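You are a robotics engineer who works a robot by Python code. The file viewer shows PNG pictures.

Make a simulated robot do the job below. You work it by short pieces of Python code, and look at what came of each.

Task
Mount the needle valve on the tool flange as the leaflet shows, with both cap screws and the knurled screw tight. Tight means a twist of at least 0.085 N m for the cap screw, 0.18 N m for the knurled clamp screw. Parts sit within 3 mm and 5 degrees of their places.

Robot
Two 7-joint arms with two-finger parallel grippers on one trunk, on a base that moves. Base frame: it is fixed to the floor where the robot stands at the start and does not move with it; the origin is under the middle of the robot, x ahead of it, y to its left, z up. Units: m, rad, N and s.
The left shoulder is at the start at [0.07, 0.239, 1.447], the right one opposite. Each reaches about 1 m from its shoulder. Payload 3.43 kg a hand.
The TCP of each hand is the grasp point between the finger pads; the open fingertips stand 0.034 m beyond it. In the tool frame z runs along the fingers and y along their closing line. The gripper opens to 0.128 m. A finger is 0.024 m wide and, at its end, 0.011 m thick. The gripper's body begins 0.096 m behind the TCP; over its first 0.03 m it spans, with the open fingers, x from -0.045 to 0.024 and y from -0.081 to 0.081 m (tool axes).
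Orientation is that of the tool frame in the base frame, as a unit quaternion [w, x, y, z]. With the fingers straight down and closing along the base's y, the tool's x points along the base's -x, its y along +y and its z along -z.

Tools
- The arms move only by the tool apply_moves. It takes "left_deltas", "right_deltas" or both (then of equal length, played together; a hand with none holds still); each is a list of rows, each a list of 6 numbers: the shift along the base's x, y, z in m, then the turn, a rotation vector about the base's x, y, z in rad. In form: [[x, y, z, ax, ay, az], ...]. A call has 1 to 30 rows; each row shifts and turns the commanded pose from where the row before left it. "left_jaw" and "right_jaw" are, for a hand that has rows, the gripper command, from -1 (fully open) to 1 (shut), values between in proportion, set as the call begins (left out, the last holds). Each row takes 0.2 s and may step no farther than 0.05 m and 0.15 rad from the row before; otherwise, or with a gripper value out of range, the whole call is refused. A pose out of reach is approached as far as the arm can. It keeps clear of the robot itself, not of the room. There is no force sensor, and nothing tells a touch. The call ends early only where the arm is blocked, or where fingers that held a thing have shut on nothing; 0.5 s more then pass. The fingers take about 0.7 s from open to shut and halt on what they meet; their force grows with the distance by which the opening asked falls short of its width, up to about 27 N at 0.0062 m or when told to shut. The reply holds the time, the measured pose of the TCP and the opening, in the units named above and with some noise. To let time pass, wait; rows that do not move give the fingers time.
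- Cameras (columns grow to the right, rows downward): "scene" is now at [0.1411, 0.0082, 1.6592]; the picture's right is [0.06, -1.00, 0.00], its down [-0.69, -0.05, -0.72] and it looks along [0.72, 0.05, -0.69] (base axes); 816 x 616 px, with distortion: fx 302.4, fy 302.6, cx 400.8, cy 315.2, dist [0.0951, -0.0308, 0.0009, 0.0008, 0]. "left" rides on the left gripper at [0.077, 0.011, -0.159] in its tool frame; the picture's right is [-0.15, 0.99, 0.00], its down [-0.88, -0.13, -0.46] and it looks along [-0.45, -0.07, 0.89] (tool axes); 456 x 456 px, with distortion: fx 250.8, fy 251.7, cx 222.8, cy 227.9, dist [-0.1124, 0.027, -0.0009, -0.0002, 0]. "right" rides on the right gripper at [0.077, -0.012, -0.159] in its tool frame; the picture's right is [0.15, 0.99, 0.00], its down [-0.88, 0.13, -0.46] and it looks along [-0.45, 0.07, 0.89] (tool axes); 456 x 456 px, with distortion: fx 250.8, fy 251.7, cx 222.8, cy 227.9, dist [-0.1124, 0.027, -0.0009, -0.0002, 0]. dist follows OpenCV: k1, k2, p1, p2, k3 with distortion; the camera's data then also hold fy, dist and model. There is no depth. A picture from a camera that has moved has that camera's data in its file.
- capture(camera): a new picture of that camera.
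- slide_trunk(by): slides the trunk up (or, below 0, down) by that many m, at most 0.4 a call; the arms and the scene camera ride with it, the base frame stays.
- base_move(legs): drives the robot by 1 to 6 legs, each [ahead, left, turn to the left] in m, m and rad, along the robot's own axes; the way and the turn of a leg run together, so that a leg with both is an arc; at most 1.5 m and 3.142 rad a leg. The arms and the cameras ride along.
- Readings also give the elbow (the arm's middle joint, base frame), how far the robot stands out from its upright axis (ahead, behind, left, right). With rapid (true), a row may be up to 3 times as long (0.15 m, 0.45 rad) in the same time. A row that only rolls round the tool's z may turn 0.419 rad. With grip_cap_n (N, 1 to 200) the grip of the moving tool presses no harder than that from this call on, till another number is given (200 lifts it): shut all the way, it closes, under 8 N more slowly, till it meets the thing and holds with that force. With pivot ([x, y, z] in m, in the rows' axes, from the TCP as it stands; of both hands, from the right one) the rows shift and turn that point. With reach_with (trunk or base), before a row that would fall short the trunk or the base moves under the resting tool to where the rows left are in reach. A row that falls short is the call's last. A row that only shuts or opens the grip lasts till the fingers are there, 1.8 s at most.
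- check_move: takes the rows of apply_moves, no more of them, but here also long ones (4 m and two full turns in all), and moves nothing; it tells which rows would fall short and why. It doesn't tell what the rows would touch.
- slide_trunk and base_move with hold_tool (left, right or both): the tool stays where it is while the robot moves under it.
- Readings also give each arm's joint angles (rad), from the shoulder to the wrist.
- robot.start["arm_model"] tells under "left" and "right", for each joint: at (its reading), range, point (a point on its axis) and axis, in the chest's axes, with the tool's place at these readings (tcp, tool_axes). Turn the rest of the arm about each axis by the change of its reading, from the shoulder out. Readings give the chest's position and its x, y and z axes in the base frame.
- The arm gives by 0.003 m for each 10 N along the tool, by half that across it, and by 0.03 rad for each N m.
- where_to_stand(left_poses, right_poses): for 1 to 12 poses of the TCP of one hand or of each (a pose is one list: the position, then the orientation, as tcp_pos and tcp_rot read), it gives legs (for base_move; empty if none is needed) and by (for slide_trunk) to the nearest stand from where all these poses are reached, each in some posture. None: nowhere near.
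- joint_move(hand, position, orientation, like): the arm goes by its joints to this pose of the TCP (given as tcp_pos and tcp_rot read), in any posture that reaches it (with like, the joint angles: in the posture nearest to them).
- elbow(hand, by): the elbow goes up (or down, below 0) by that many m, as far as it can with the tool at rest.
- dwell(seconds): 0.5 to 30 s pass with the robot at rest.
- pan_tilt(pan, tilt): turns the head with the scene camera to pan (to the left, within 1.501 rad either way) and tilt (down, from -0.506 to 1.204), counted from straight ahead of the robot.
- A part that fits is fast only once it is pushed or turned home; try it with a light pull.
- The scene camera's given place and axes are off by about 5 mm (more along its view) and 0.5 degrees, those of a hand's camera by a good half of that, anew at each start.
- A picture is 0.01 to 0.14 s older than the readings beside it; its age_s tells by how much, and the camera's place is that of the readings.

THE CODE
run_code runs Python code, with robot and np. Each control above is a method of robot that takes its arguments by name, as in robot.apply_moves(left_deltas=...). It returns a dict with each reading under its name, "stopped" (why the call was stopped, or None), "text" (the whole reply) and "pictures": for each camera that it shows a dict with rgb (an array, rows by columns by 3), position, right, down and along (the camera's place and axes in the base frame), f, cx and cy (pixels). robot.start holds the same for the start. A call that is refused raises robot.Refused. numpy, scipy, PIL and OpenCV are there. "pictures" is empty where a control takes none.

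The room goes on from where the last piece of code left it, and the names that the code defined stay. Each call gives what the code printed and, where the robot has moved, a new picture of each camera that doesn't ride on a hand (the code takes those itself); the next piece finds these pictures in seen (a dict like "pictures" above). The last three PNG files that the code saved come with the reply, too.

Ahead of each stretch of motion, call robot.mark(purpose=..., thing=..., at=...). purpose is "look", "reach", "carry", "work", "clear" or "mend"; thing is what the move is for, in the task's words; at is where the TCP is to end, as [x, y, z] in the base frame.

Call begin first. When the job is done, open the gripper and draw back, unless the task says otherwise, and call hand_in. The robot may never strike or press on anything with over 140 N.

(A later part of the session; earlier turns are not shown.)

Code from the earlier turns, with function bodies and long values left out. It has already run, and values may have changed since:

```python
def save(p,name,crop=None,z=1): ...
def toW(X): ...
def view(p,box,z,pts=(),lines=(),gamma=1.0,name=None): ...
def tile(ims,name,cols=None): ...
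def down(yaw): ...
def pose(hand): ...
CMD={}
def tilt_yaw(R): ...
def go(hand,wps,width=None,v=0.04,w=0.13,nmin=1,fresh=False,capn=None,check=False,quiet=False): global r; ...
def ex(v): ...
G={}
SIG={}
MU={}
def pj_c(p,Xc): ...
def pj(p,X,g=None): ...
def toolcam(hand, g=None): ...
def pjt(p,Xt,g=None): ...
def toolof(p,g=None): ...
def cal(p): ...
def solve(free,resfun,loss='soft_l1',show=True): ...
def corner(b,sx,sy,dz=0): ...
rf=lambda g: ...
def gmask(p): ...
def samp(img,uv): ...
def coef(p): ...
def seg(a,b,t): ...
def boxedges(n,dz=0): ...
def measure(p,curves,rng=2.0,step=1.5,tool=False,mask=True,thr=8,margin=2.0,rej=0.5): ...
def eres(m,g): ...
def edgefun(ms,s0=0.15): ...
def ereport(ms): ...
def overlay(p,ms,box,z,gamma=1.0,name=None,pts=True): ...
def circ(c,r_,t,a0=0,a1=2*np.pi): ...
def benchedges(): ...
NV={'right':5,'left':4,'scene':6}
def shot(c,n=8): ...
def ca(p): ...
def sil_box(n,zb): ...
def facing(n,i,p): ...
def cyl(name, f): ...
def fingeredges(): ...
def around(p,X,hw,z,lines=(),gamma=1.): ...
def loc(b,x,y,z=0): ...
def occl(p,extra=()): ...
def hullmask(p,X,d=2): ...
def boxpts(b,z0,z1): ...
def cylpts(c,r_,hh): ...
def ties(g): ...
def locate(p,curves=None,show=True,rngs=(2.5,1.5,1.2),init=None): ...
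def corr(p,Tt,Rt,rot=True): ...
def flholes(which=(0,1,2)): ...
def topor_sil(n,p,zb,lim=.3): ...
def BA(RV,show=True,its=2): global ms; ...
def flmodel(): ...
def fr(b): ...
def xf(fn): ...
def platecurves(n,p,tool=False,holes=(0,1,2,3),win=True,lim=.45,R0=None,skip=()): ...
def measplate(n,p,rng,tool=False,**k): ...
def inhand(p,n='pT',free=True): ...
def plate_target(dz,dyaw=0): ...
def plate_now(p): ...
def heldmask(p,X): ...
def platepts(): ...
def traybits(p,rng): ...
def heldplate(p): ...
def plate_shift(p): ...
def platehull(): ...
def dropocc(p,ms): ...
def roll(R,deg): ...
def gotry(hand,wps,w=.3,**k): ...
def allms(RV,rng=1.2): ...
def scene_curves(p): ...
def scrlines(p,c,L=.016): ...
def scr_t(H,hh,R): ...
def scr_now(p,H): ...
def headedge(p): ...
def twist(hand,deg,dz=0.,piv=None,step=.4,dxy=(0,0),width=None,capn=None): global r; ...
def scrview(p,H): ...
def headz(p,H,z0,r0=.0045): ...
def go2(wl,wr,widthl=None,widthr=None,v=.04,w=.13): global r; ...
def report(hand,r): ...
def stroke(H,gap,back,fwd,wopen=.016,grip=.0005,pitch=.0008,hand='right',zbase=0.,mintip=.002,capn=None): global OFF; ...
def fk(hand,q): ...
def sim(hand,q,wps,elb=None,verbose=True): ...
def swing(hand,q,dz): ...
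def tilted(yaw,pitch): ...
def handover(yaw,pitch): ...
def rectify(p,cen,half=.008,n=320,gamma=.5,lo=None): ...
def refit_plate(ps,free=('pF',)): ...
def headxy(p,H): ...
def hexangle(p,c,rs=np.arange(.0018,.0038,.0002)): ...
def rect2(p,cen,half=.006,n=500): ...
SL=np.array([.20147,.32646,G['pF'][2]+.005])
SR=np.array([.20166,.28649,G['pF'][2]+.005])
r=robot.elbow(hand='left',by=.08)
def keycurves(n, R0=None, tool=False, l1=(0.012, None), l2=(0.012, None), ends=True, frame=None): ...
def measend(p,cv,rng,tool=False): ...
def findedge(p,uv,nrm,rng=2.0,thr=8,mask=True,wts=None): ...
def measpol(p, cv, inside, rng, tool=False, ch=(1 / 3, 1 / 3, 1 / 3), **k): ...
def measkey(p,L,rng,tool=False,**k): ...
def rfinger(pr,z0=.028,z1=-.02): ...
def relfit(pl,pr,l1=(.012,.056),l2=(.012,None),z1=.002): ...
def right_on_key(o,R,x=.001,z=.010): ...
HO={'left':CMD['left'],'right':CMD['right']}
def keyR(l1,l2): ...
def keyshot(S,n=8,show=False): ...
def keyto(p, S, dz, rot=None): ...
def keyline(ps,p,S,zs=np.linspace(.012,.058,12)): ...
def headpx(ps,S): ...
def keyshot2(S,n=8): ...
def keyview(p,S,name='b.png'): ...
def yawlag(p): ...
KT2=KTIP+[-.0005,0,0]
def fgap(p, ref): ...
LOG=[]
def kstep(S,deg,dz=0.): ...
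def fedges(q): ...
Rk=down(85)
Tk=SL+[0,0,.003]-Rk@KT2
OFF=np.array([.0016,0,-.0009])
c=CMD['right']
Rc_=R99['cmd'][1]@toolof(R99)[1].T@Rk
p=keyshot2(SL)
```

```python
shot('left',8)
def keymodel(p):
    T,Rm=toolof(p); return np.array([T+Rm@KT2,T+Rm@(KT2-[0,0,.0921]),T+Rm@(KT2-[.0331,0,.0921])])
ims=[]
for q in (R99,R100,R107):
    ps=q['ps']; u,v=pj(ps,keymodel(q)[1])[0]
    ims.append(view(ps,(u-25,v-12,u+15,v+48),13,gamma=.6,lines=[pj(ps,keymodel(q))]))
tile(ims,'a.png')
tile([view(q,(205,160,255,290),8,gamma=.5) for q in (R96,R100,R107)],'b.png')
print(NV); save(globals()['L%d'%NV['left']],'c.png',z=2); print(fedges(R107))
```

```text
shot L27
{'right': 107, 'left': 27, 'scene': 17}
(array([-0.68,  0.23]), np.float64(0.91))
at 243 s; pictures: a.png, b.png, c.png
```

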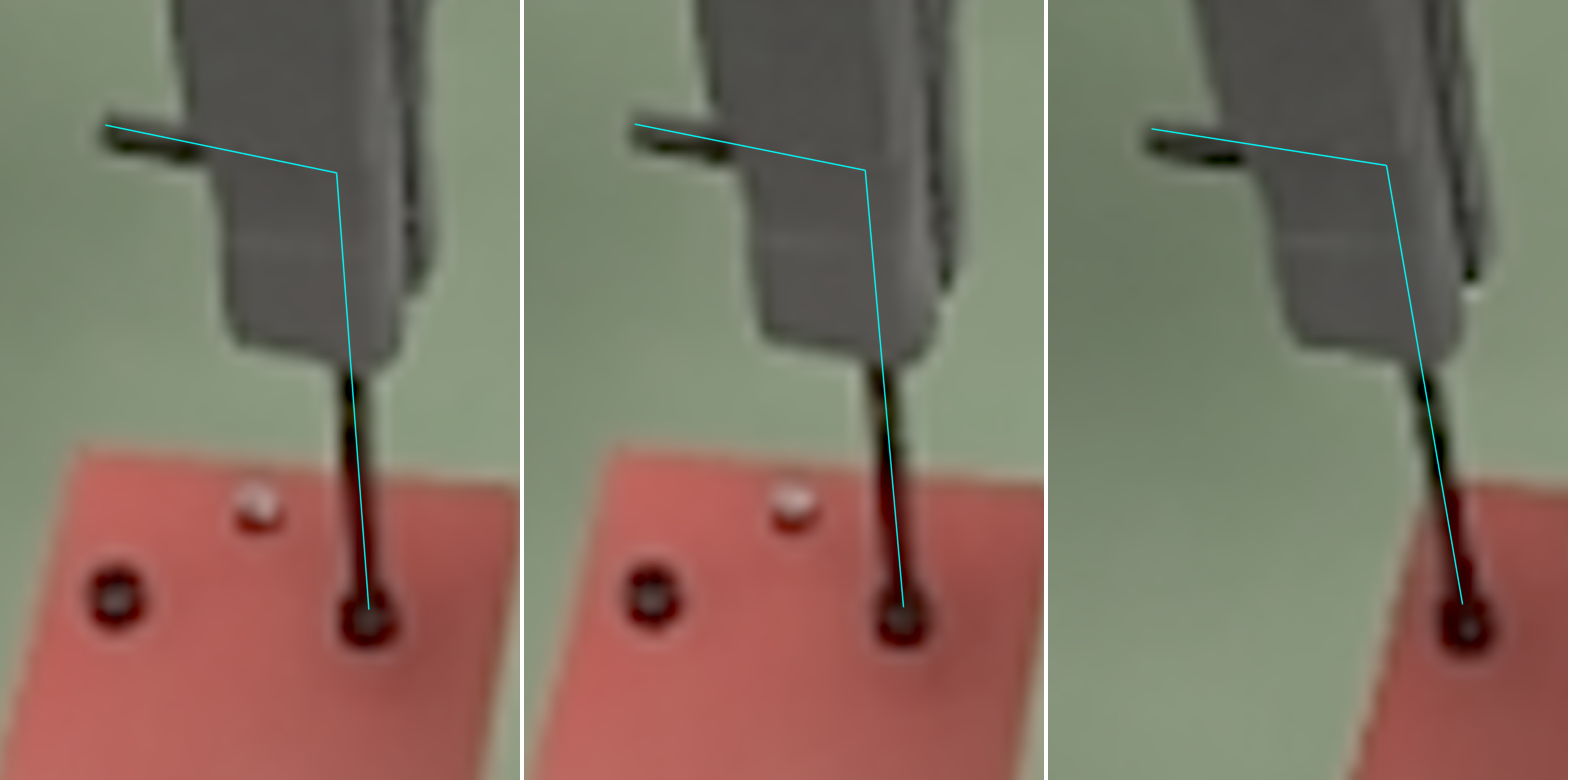

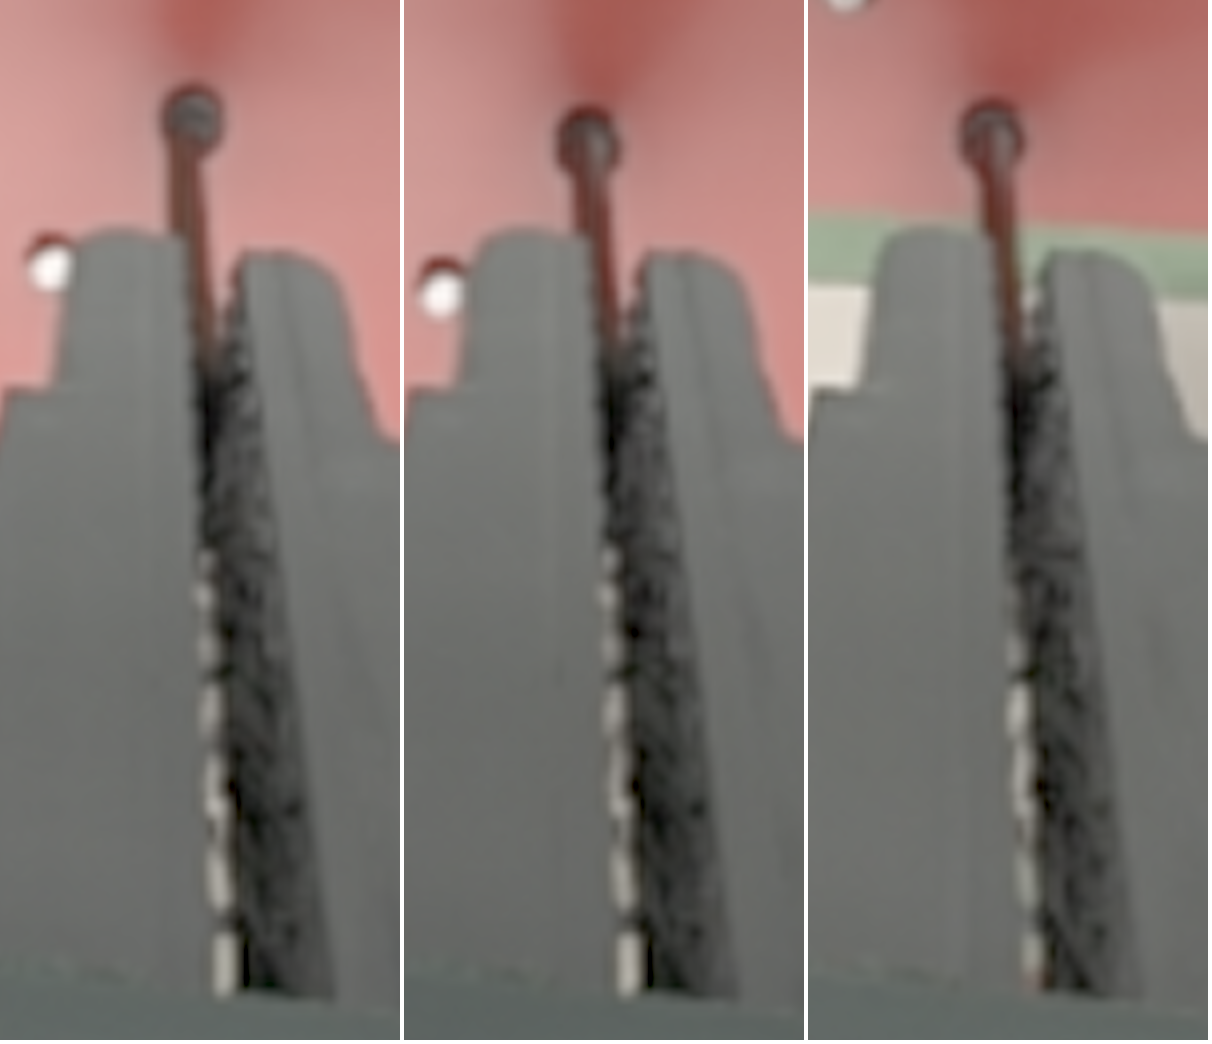

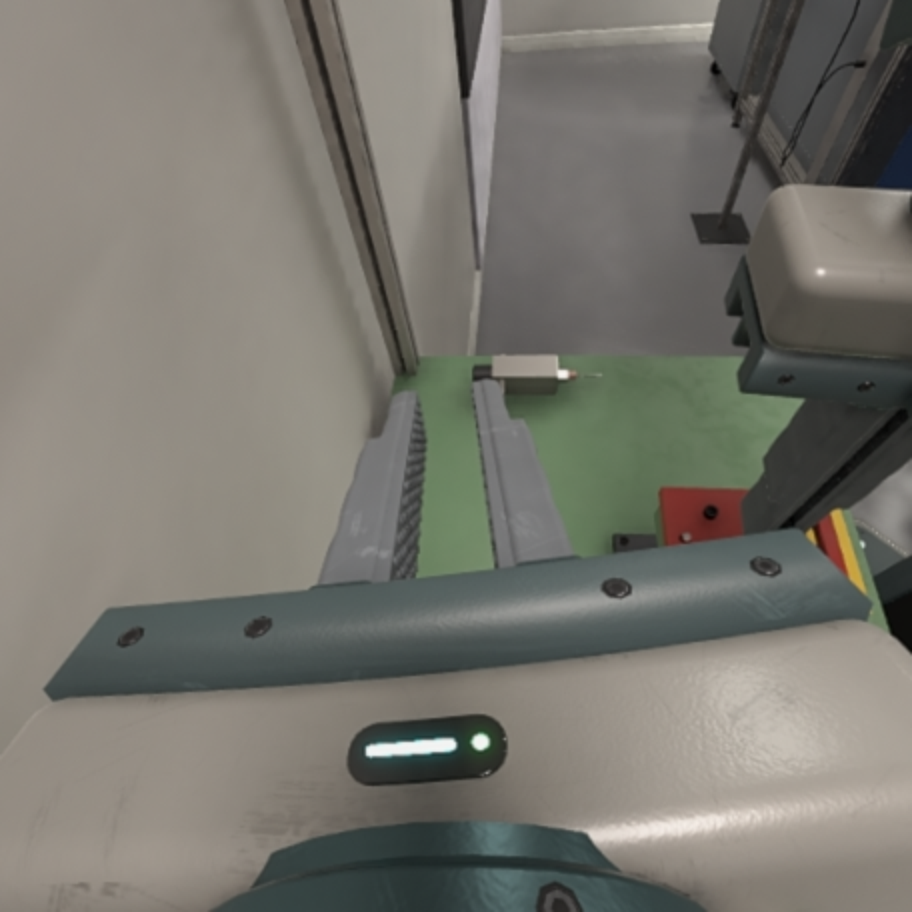

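```python
robot.mark(purpose='work',thing='left cap screw, with the hex key',at=list(toW(SL+[0,0,.099])))
c=CMD['right'][0]
go('right',[(c+[0,-.0001,-.0037],None)],v=.002)
p=keyshot2(SL); keyview(p,SL)
```

```text
right t=244.4 stop=None T=[0.2021 0.3293 1.0835] err_mm=[2.08 1.43 1.11] rot_mrad=[ 9.7  3.7 -4.3] w=0.0046 q=[1.81, -0.005, -1.726, 1.618, 1.798, -1.407, 0.112] elb=[ 0.17 -0.01  1.37]
shot R108
R108 tcp [ 201.28  328.3  1082.62] tip [ 201.42  328.37 1048.62] +- [0.09 0.15 0.18] tilt [0.24 0.11] yaw 84.89 vs cmd [1.25 0.42 0.2 ]
>>> tip-S [0.02 0.02 0.4 ] w 0.0046
shot P18
>>> scene dy [-0.29  0.63  0.58 -0.01 -0.14  0.13  0.07  0.06  0.26  0.25  0.07 -1.21] => tip-S [0.02 0.09 0.4 ]
at 244 s; pictures: scene, b.png
```

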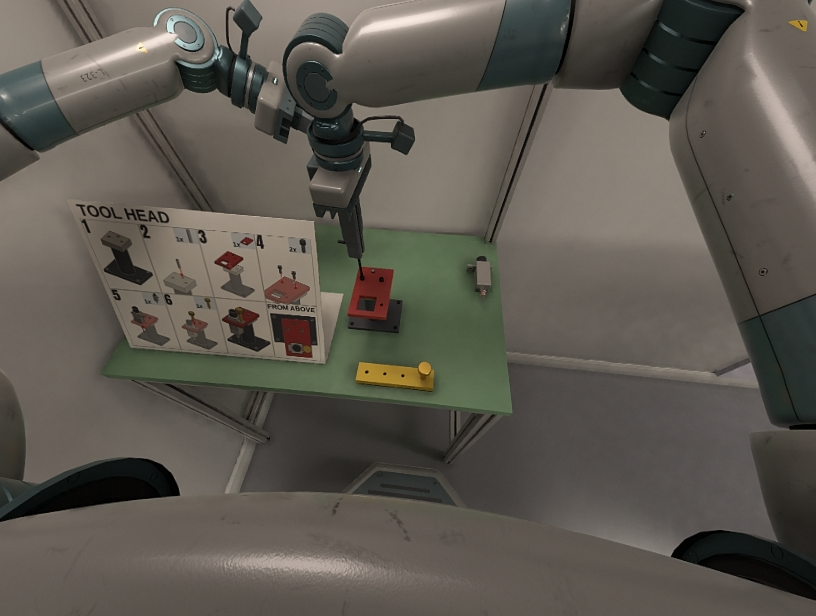

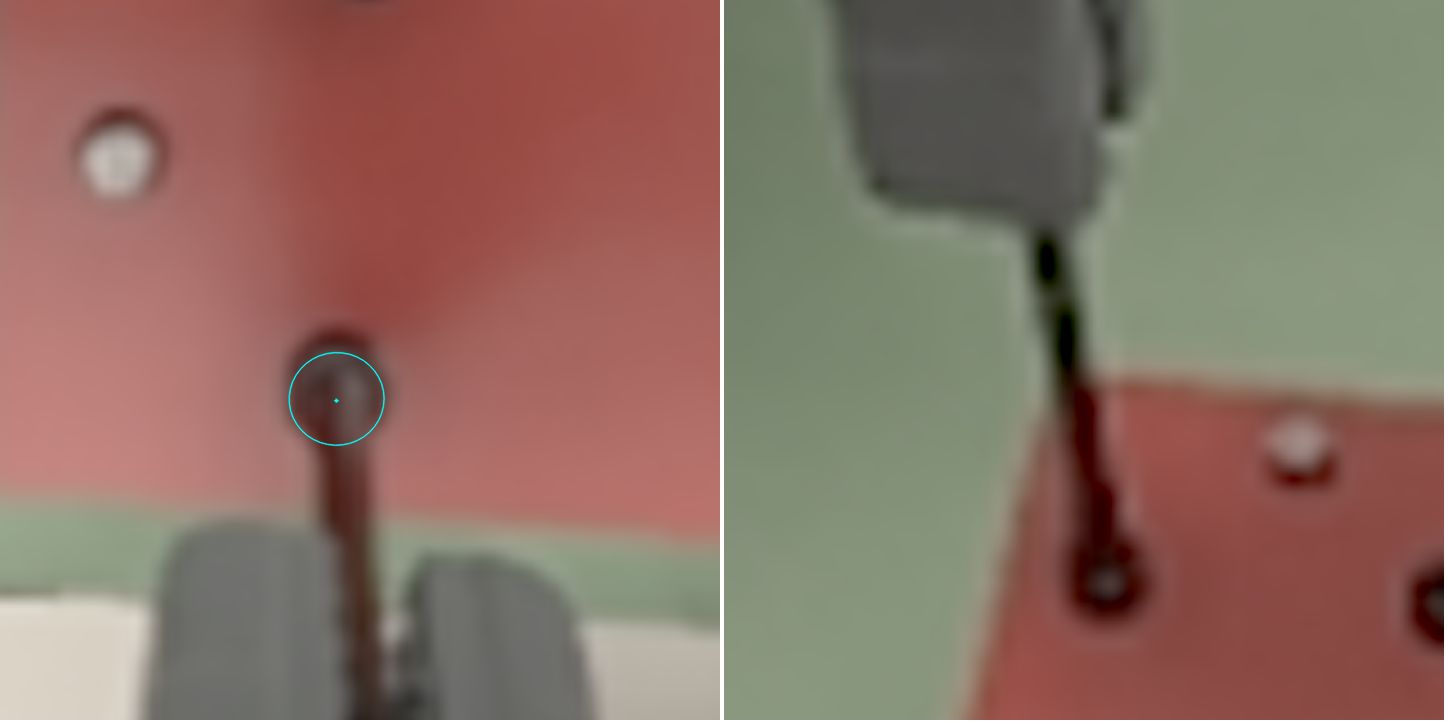

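```python
for i in range(5):
    twist('right',-12,piv=KT2,step=.12,dxy=(0,-.0002) if i==0 else (0,0),dz=-.0005 if i==0 else 0)
    p=keyshot2(SL,6); print('lag',round(yawlag(p),2),fedges(p))
    if p['d'][2]<-.0005 or r['right_gripper_width']>.0049: break
keyview(p,SL)
```

```text
right t=245.5 stop=None T=[0.2008 0.3291 1.0811] err_mm=[ 0.51  1.45 -0.8 ] rot_mrad=[ 6.1  3.6 -0.7] w=0.0046 q=[1.831, -0.014, -1.754, 1.613, 1.819, -1.381, 0.309] elb=[ 0.17 -0.01  1.38]
shot R109
R109 tcp [ 202.14  328.29 1080.72] tip [ 202.21  328.23 1046.72] +- [0.09 0.15 0.21] tilt [ 0.12 -0.1 ] yaw 73.33 vs cmd [ 1.8   0.67 -1.2 ]
>>> tip-S [ 0.27 -0.29 -1.5 ] w 0.0046
shot P19
>>> scene dy [0.42 1.01 1.08 0.71 0.59 0.55 0.55 0.7  0.67 0.58 1.52 0.33] => tip-S [ 0.27  0.15 -1.5 ]
lag 0.25 (array([-0.65,  0.05]), np.float64(0.7))
at 246 s; pictures: scene, b.png
```

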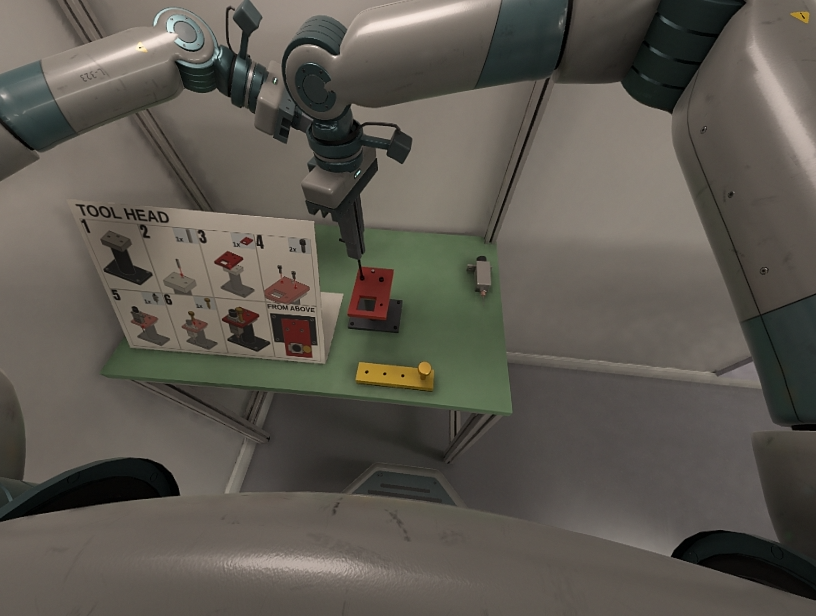

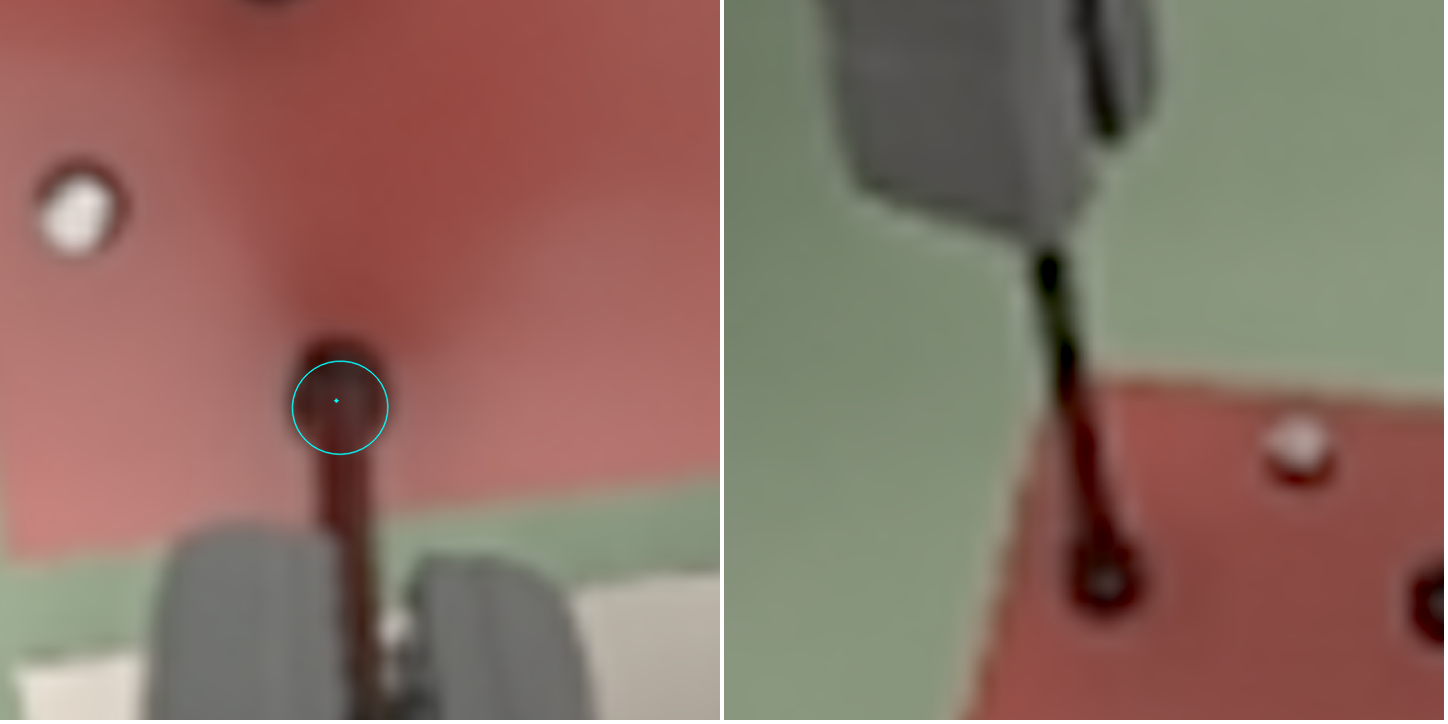

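```python
def kstep(S,deg,dz=0.):
    twist('right',deg,piv=KT2,step=.12,dz=dz)
    p=keyshot(S,10)
    LOG.append((round(tilt_yaw(p['cmd'][1])[1],1),round(yawlag(p),2),r['right_gripper_width'],fedges(p)[1],np.round(p['d']*1e3,2))); print('LOG',*LOG[-1]); return p
p=kstep(SL,-3,-.0015)
for i in range(6):
    p=kstep(SL,-5)
    if yawlag(p)>.7 and fedges(p)[1]>1.0 or r['right_gripper_width']>=.0049: break
```

```text
right t=246.5 stop=None T=[0.2016 0.3308 1.0818] err_mm=[1.16 3.18 1.36] rot_mrad=[ 5.   1.3 -0.6] w=0.0046 q=[1.833, -0.016, -1.759, 1.613, 1.82, -1.379, 0.36] elb=[ 0.17 -0.    1.38]
shot R110
R110 tcp [ 201.75  328.92 1080.39] tip [ 201.97  328.71 1046.39] +- [0.08 0.15 0.2 ] tilt [ 0.37 -0.35] yaw 70.23 vs cmd [ 1.34  1.33 -0.04]
>>> tip-S [ 0.22 -0.07 -1.82] w 0.0046
LOG 70.1 0.15 0.0046 0.65 [ 0.22 -0.07 -1.82]
right t=247.3 stop=None T=[0.2015 0.328  1.0816] err_mm=[1.   0.42 1.2 ] rot_mrad=[6.  0.9 7.2] w=0.0047 q=[1.836, -0.014, -1.761, 1.614, 1.82, -1.374, 0.44] elb=[ 0.17 -0.    1.38]
shot R111
R111 tcp [ 202.21  328.1  1080.73] tip [ 202.38  328.02 1046.73] +- [0.08 0.15 0.22] tilt [ 0.29 -0.14] yaw 65.75 vs cmd [1.67 0.57 0.3 ]
>>> tip-S [ 0.4  -0.45 -1.49] w 0.0047
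LOG 65.1 0.67 0.0047 0.71 [ 0.4  -0.45 -1.49]
right t=248.2 stop=None T=[0.2008 0.3285 1.0801] err_mm=[ 0.14  1.   -0.33] rot_mrad=[ 5.7 -0.6 11.5] w=0.0047 q=[1.84, -0.016, -1.766, 1.616, 1.824, -1.37, 0.524] elb=[ 0.16 -0.    1.38]
shot R112
R112 tcp [ 202.34  328.96 1080.3 ] tip [ 202.54  328.74 1046.3 ] +- [0.08 0.12 0.21] tilt [ 0.33 -0.37] yaw 60.97 vs cmd [ 1.68  1.48 -0.13]
>>> tip-S [ 0.45  0.09 -1.91] w 0.0047
LOG 60.1 0.89 0.0047 0.81 [ 0.45  0.09 -1.91]
right t=249.0 stop=None T=[0.2023 0.3293 1.0817] err_mm=[1.57 1.89 1.23] rot_mrad=[ 6.1 -2.5  9.3] w=0.0048 q=[1.843, -0.014, -1.772, 1.62, 1.824, -1.363, 0.614] elb=[ 0.16 -0.01  1.38]
shot R113
R113 tcp [ 202.37  328.78 1080.43] tip [ 202.69  328.56 1046.43] +- [0.08 0.12 0.2 ] tilt [ 0.53 -0.38] yaw 55.81 vs cmd [ 1.61  1.38 -0.  ]
>>> tip-S [ 0.68 -0.01 -1.79] w 0.0048
LOG 55.1 0.73 0.0048 0.96 [ 0.68 -0.01 -1.79]
right t=249.9 stop=None T=[0.2016 0.328  1.0812] err_mm=[0.68 0.71 0.75] rot_mrad=[ 6.8 -7.4 12.3] w=0.0049 q=[1.848, -0.014, -1.775, 1.623, 1.824, -1.358, 0.7] elb=[ 0.17 -0.01  1.39]
shot R114
R114 tcp [ 202.34  328.49 1080.45] tip [ 202.77  328.27 1046.45] +- [0.09 0.12 0.2 ] tilt [ 0.73 -0.37] yaw 51.07 vs cmd [1.46 1.17 0.01]
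>>> tip-S [ 0.86 -0.19 -1.77] w 0.0049
LOG 50.1 0.98 0.0049 1.23 [ 0.86 -0.19 -1.77]
at 250 s; pictures: scene
```

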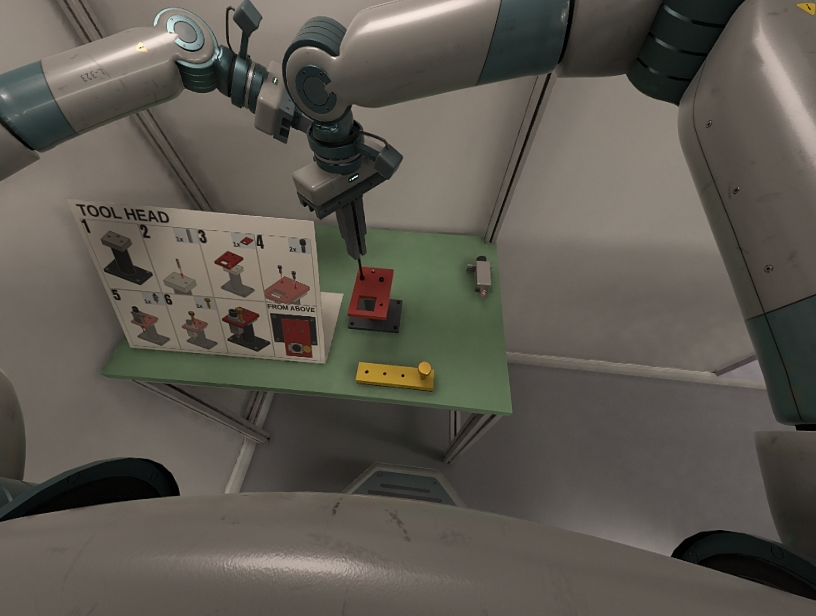

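```python
robot.mark(purpose='clear',thing='hex key out of the left cap screw',at=list(toW(SL+[0,0,.108])))
p=kstep(SL,3,.004)
for i in range(4):
    if p['d'][2]>-.0005: break
    p=kstep(SL,1.5,0)
```

```text
right t=250.8 stop=None T=[0.2013 0.3289 1.081 ] err_mm=[ 0.53  1.57 -3.39] rot_mrad=[4.6 4.  2.8] w=0.0042 q=[1.843, -0.014, -1.77, 1.616, 1.829, -1.368, 0.651] elb=[ 0.17 -0.    1.38]
shot R115
R115 tcp [ 202.69  328.45 1080.31] tip [ 202.85  328.17 1046.31] +- [0.08 0.12 0.2 ] tilt [ 0.27 -0.48] yaw 53.05 vs cmd [ 1.88  1.09 -4.12]
>>> tip-S [ 0.46 -0.46 -1.9 ] w 0.0042
LOG 53.1 -0.03 0.0042 0.8 [ 0.46 -0.46 -1.9 ]
right t=251.8 stop=None T=[0.2018 0.3283 1.0806] err_mm=[ 1.06  0.9  -3.84] rot_mrad=[2.6 6.9 1.2] w=0.0041 q=[1.84, -0.014, -1.766, 1.613, 1.831, -1.374, 0.625] elb=[ 0.17 -0.    1.38]
shot R116
R116 tcp [ 203.29  328.73 1080.54] tip [ 203.22  328.38 1046.54] +- [0.08 0.12 0.2 ] tilt [-0.11 -0.59] yaw 54.65 vs cmd [ 2.51  1.34 -3.89]
>>> tip-S [ 0.43 -0.41 -1.66] w 0.0041
LOG 54.6 0.07 0.0041 0.71 [ 0.43 -0.41 -1.66]
right t=252.8 stop=None T=[0.2032 0.329  1.0839] err_mm=[ 2.49  1.6  -0.5 ] rot_mrad=[-1.   6.7  0.9] w=0.0041 q=[1.84, -0.019, -1.761, 1.602, 1.833, -1.384, 0.595] elb=[ 0.16 -0.    1.38]
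shot R117
R117 tcp [ 203.27  329.37 1082.66] tip [ 203.23  328.87 1048.67] +- [0.08 0.12 0.2 ] tilt [-0.08 -0.83] yaw 56.13 vs cmd [ 2.53  1.95 -1.77]
>>> tip-S [ 0.51 -0.24  0.48] w 0.0041
LOG 56.1 0.05 0.0041 0.69 [ 0.51 -0.24  0.48]
at 253 s; pictures: scene
```

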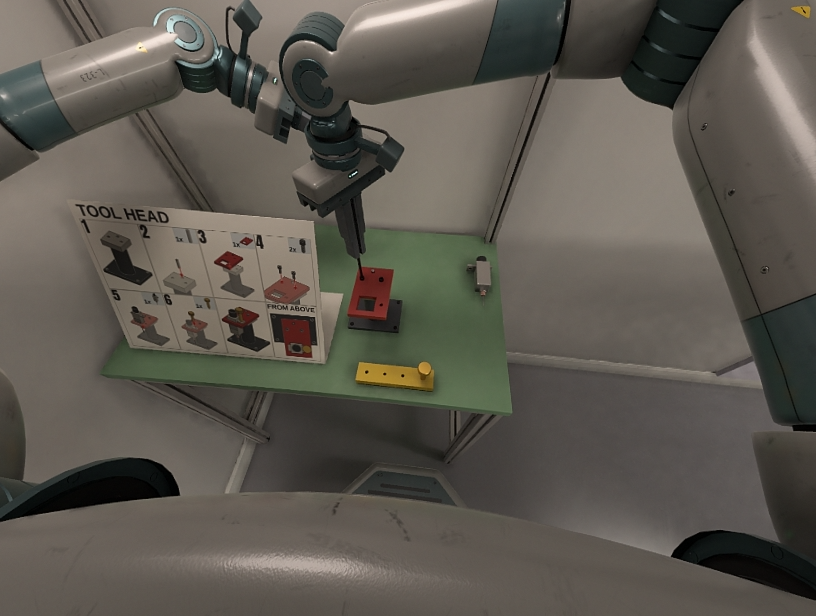

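```python
print(HO)
robot.mark(purpose='carry',thing='hex key back to the left hand',at=list(toW(HO['right'][0])))
c=CMD['right']
go('right',[(c[0]+[0,0,.012],None)],v=.02)
assert pose('right')[0][2]>1.091
go('right',[(c[0]+[.004,-.004,.024],None),HO['right']],v=.035)
a=shot('left',8); b=shot('right',8)
save(a,'a.png',z=2); save(b,'b.png',z=2)
```

```text
{'left': (array([0.37, 0.3 , 1.13]), array([[ 0.0868, -0.9848,  0.1504],
       [-0.4924, -0.1736, -0.8529],
       [ 0.866 ,  0.    , -0.5   ]])), 'right': (array([0.3839, 0.2314, 1.1852]), array([[-0.9835, -0.1516, -0.0989],
       [-0.1807,  0.8514,  0.4923],
       [ 0.0096,  0.5021, -0.8648]]))}
right t=253.5 stop=None T=[0.203  0.3287 1.0953] err_mm=[ 2.3   1.32 -1.14] rot_mrad=[0.5 1.9 1.5] w=0.0041 q=[1.854, -0.014, -1.745, 1.602, 1.843, -1.396, 0.593] elb=[ 0.16 -0.    1.39]
right t=255.8 stop=None T=[0.386  0.231  1.1843] err_mm=[ 2.08 -0.33 -0.93] rot_mrad=[-3.1  1.7 -3.9] w=0.0041 q=[1.766, 0.267, -1.595, 1.145, 2.138, -1.339, 0.682] elb=[ 0.16 -0.12  1.35]
shot L28
shot R118
at 256 s; pictures: scene, a.png, b.png
```

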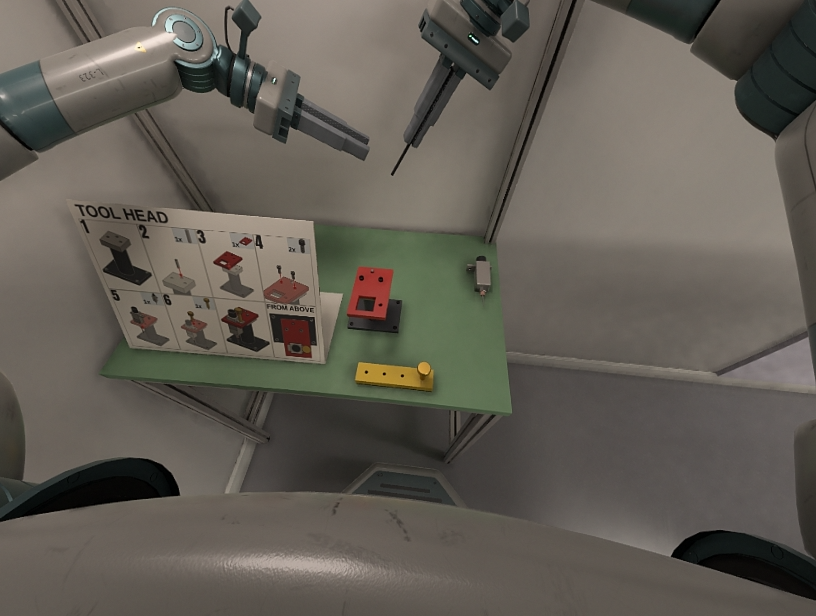

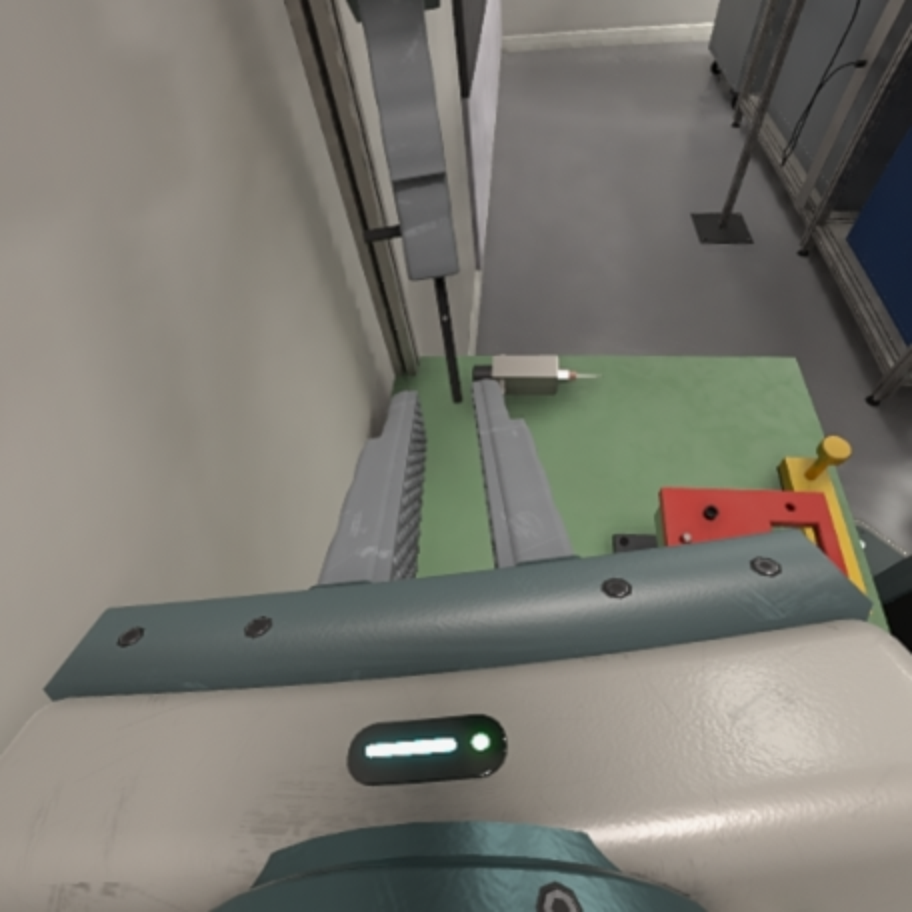

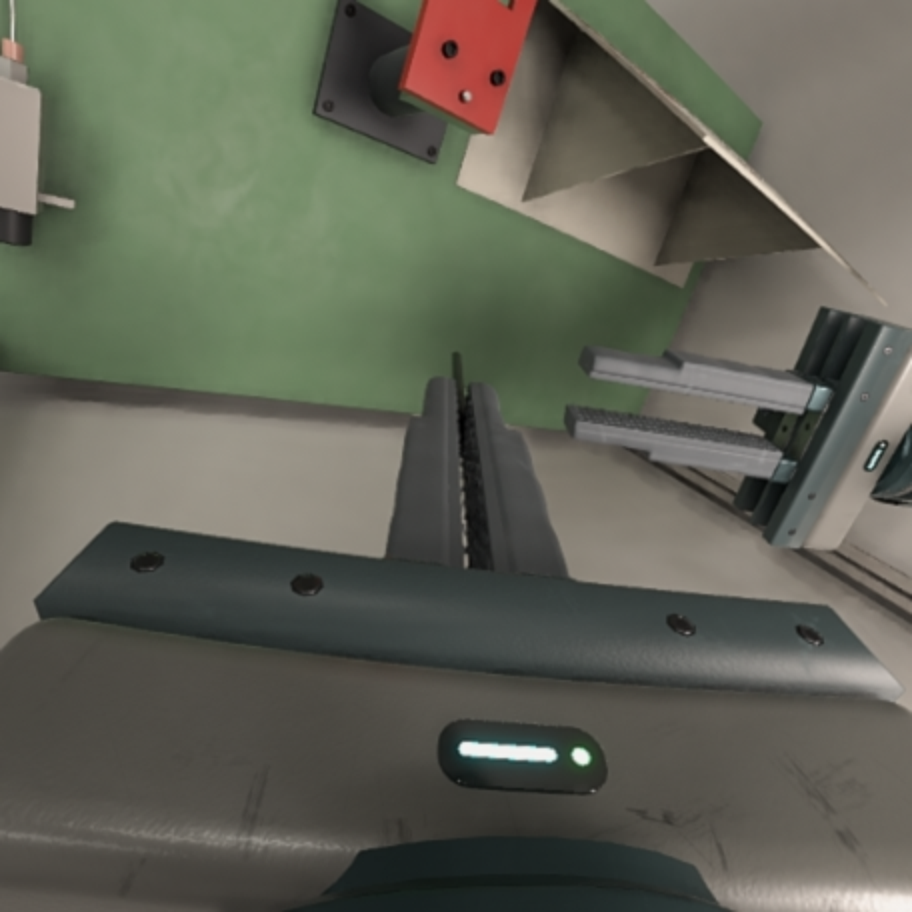

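```python
print('old KLh',G['KLh'],MU['KLh'],SIG['KLh']); KLh_old=G['KLh'].copy()
Pl=HO['left'][0]+HO['left'][1][:,2]*.0012
robot.mark(purpose='reach',thing='hex key',at=list(toW(Pl)))
go('left',[(Pl,HO['left'][1])],v=.022)
a=shot('left',8); b=shot('right',8)
SIG['KLh'][:]=[.003,.003,.003,.05,.05,.05]
o,Rk_,ms=relfit(a,b,l1=(.03,.056),l2=(.018,None),z1=.002)
tile([overlay(a,ms,(170,90,290,240),5,gamma=.7),overlay(b,ms,(170,110,290,260),5,gamma=.7)],'a.png')
```

```text
old KLh [ 0.0708  0.0003  0.0334  0.0002 -0.0035  0.004 ] [ 0.0708  0.0003  0.0332 -0.0002 -0.0002  0.004 ] [0.001  0.001  0.0005 0.01   0.01   0.01  ]
left t=257.3 stop=None T=[0.3732 0.301  1.128 ] err_mm=[ 3.02  2.02 -1.39] rot_mrad=[-3.  10.   2.7] w=0.0217 q=[1.504, 0.791, -1.531, 1.59, -0.836, 0.771, -0.942] elb=[0.07 0.72 1.26]
shot L29
shot R119

L29: k0-(3) +0.01/0.49  k1+(9) -0.05/0.07  k1-(9) +0.05/0.11  
R119: k0+(3) -0.03/0.44  k1+(3) +0.08/0.48  k1-(6) -0.11/0.70  
L29: rf1(23) -0.01/0.16  rf-1(10) +0.01/0.27  
key corner in right tool [ 6.06  2.24 10.57] long [ 0.0078 -0.0488  0.9988] short [-0.9993 -0.0356  0.006 ] [0.0136 0.034 ] [ 0.0727  0.0058  0.0323 -0.0363  0.0475 -0.0102]
at 257 s; pictures: scene, a.png
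```

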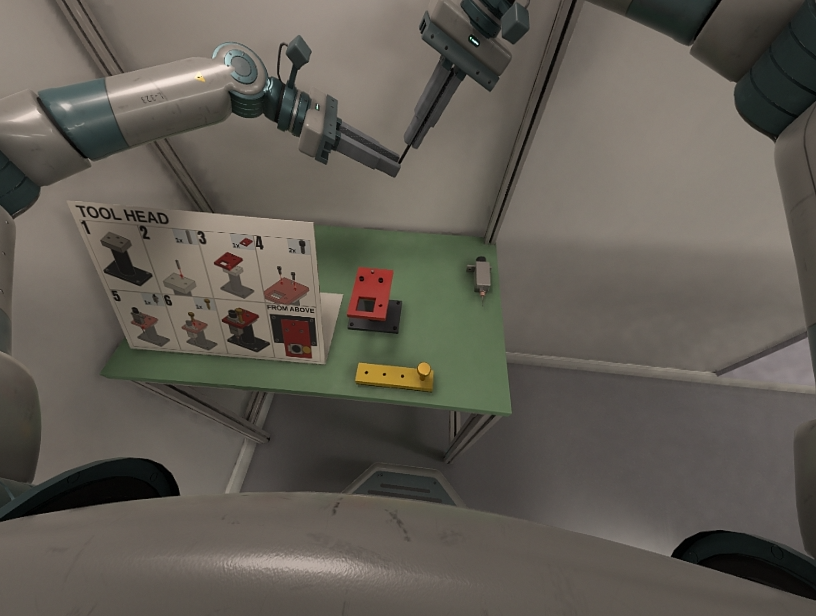

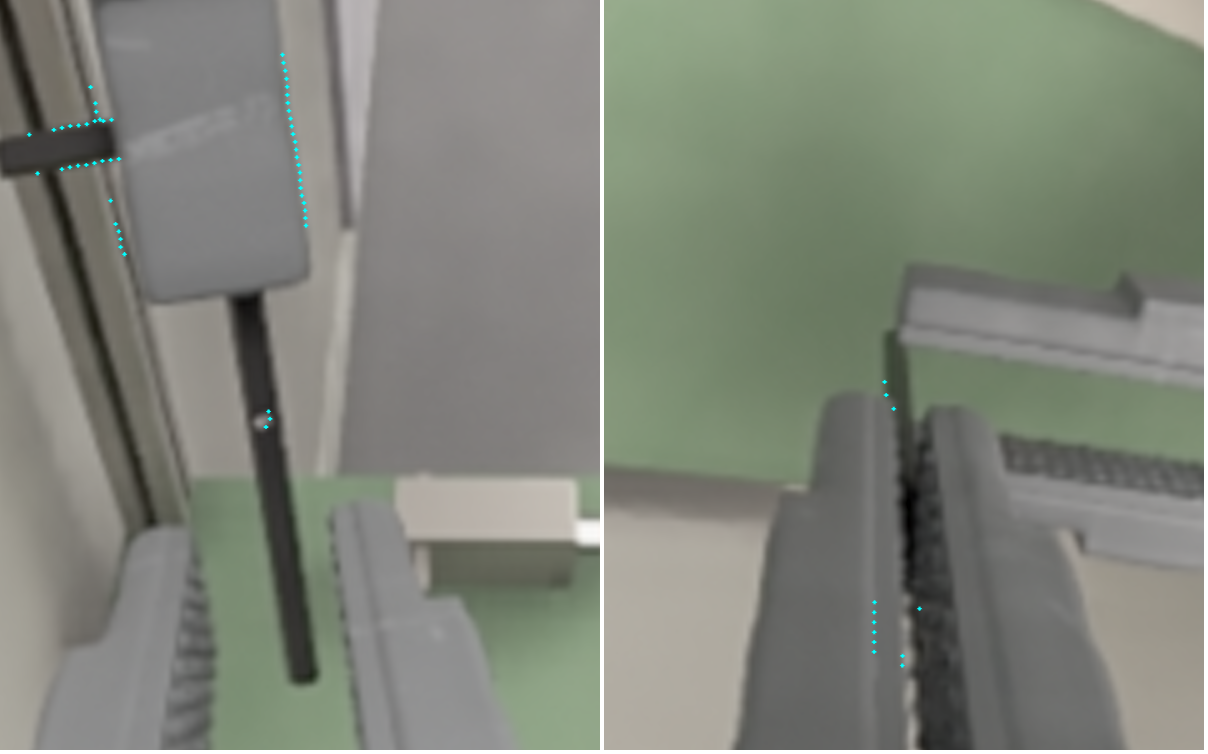

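```python
G['KLh']=KLh_old.copy(); G['v_L29'][:]=0; G['v_R119'][:]=0
print(MU['fw'],G['fw'])
def keyintool(pl,pr):
    Tl,Rl=toolof(pl); Tr,Rr=toolof(pr); return np.round((np.array([Tr+Rr@(KT2-[0,0,.0921]),Tr+Rr@KT2])-Tl)@Rl*1e3,2)
for pl,pr in((L18,R92),(L19,R93),(L20,R94),(L28,R118),(L29,R119)): print(pl['name'],keyintool(pl,pr).tolist(),pl.get('width'),pr.get('width'))
tile([view(q,(160,80,290,240),4,gamma=.7) for q in(L19,L29)]+[view(q,(200,140,280,220),7,gamma=.7) for q in(R93,R119)],'a.png',cols=2)
```

```text
[0.012 0.034] [0.0136 0.034 ]
L18 [[71.02, -1.28, 32.73], [-21.08, -1.32, 32.25]] None None
L19 [[70.84, 0.58, 34.01], [-21.26, 0.42, 33.76]] None None
L20 [[70.54, 1.22, 98.8], [-21.56, 0.85, 98.52]] None None
L28 [[72.69, -0.42, 100.0], [-19.41, -0.23, 99.86]] None None
L29 [[73.66, 1.31, 34.09], [-18.44, 1.53, 33.97]] None None
at 257 s; pictures: a.png
```

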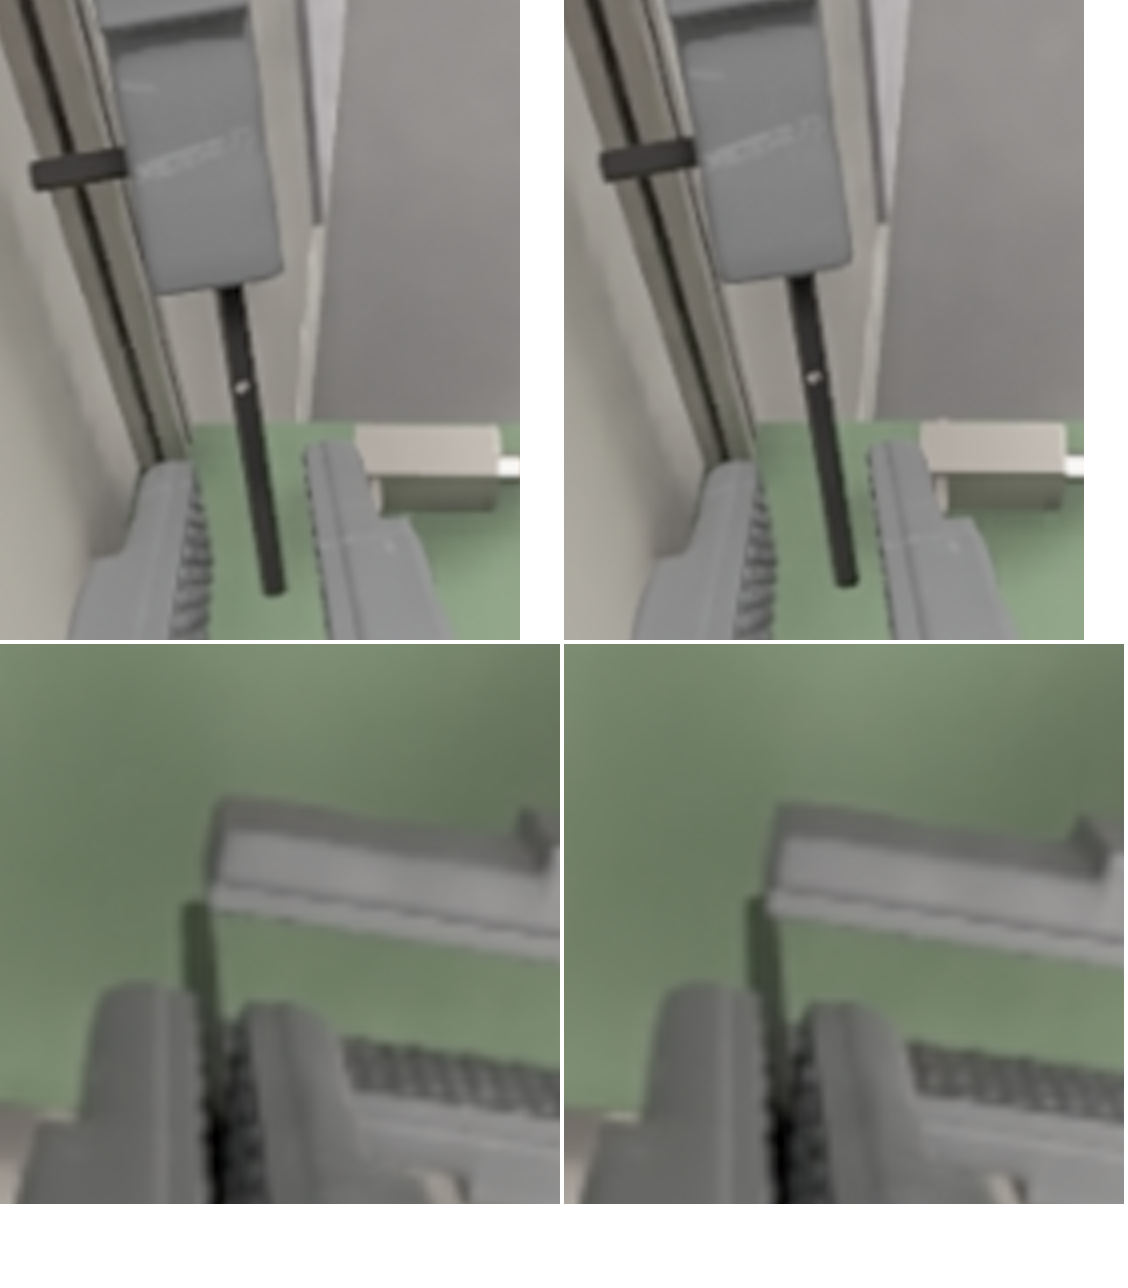

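```python
G['fw'][:]=[.012,.034]
Rl=CMD['left'][1]
go('left',[(CMD['left'][0]+Rl@np.array([.001,.002,.0016]),None)],v=.01)
go('left',[(None,None)],width=0)
a=shot('left',8); b=shot('right',8)
print(keyintool(a,b).tolist(),r['left_gripper_width'],r['right_gripper_width'],L17['w'],L18['w'])
tile([view(q,(160,80,290,240),4,gamma=.7) for q in(L18,a)]+[view(q,(200,140,280,220),7,gamma=.7) for q in(R92,b)],'a.png',cols=2)
```

```text
left t=258.0 stop=None T=[0.3713 0.2983 1.1297] err_mm=[2.77 1.5  0.21] rot_mrad=[-1.6  8.2  2.8] w=0.0217 q=[1.506, 0.791, -1.532, 1.597, -0.841, 0.764, -0.935] elb=[0.07 0.72 1.25]
left t=258.8 stop=None T=[0.3717 0.299  1.1294] err_mm=[ 3.12  2.24 -0.08] rot_mrad=[0.8 5.  5.3] w=0.0046 q=[1.51, 0.791, -1.536, 1.6, -0.846, 0.761, -0.93] elb=[0.07 0.72 1.26]
shot L30
shot R120
[[71.69, -1.52, 32.09], [-20.41, -1.21, 32.13]] 0.0046 0.0041 0.0043 0.0043
at 259 s; pictures: scene, a.png
```

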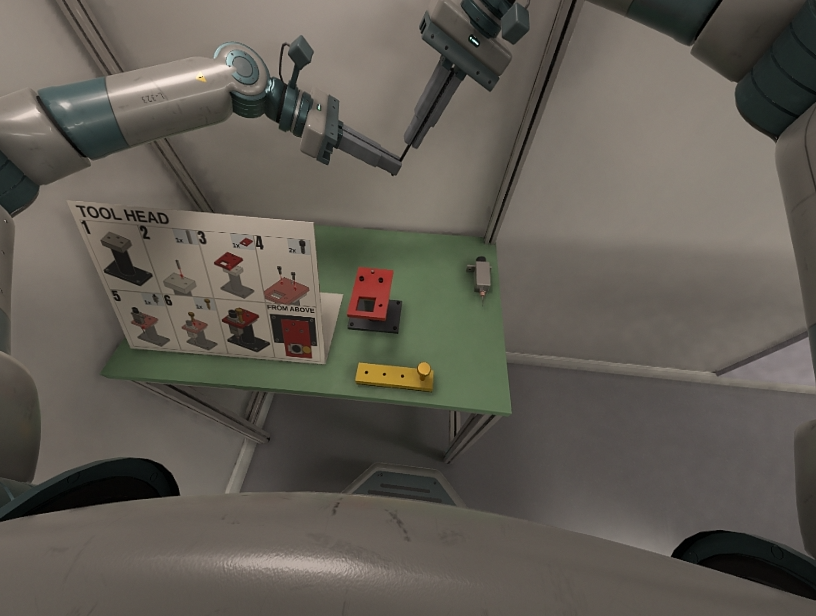

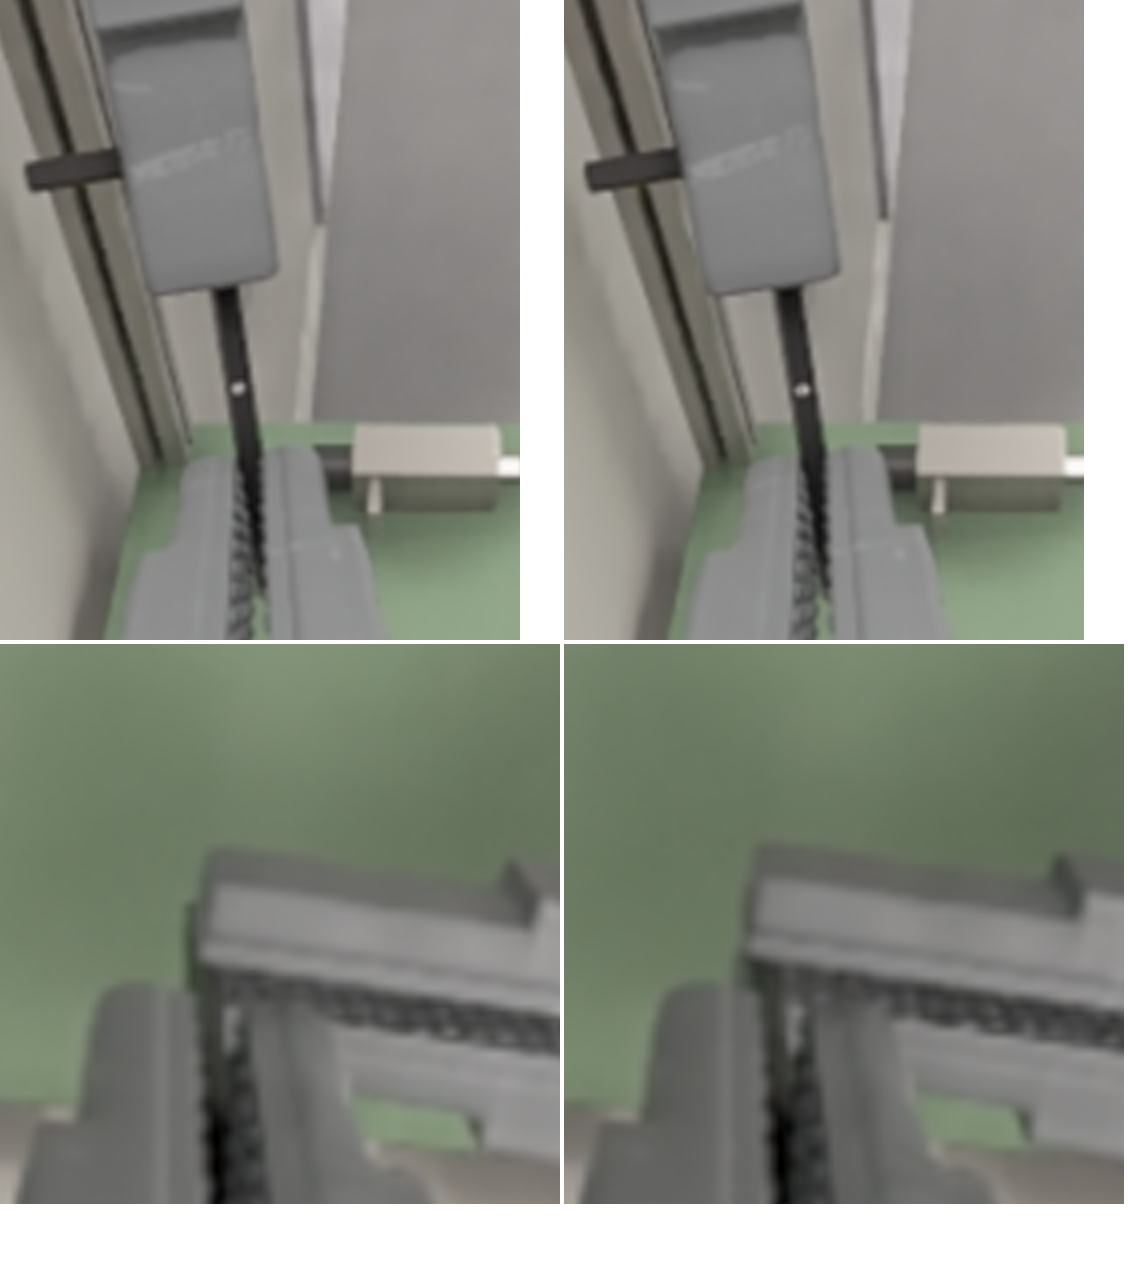

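```python
V0=np.array([.325,.048,.856])
tile([around(q,V0,48,5.5,gamma=.8) for q in (R105,R104,R114,R64,L28,R29)],'a.png',cols=3)
u,v=pj(P11,V0)[0]
view(P11,(u-30,v-30,u+30,v+35),12,gamma=.8,name='b.png')
```

```text
R105 origin 10 21; R104 origin 15 2; R114 origin -6 -25; R64 origin 314 227; L28 origin 218 139; R29 origin -32 89;
at 259 s; pictures: a.png, b.png
```

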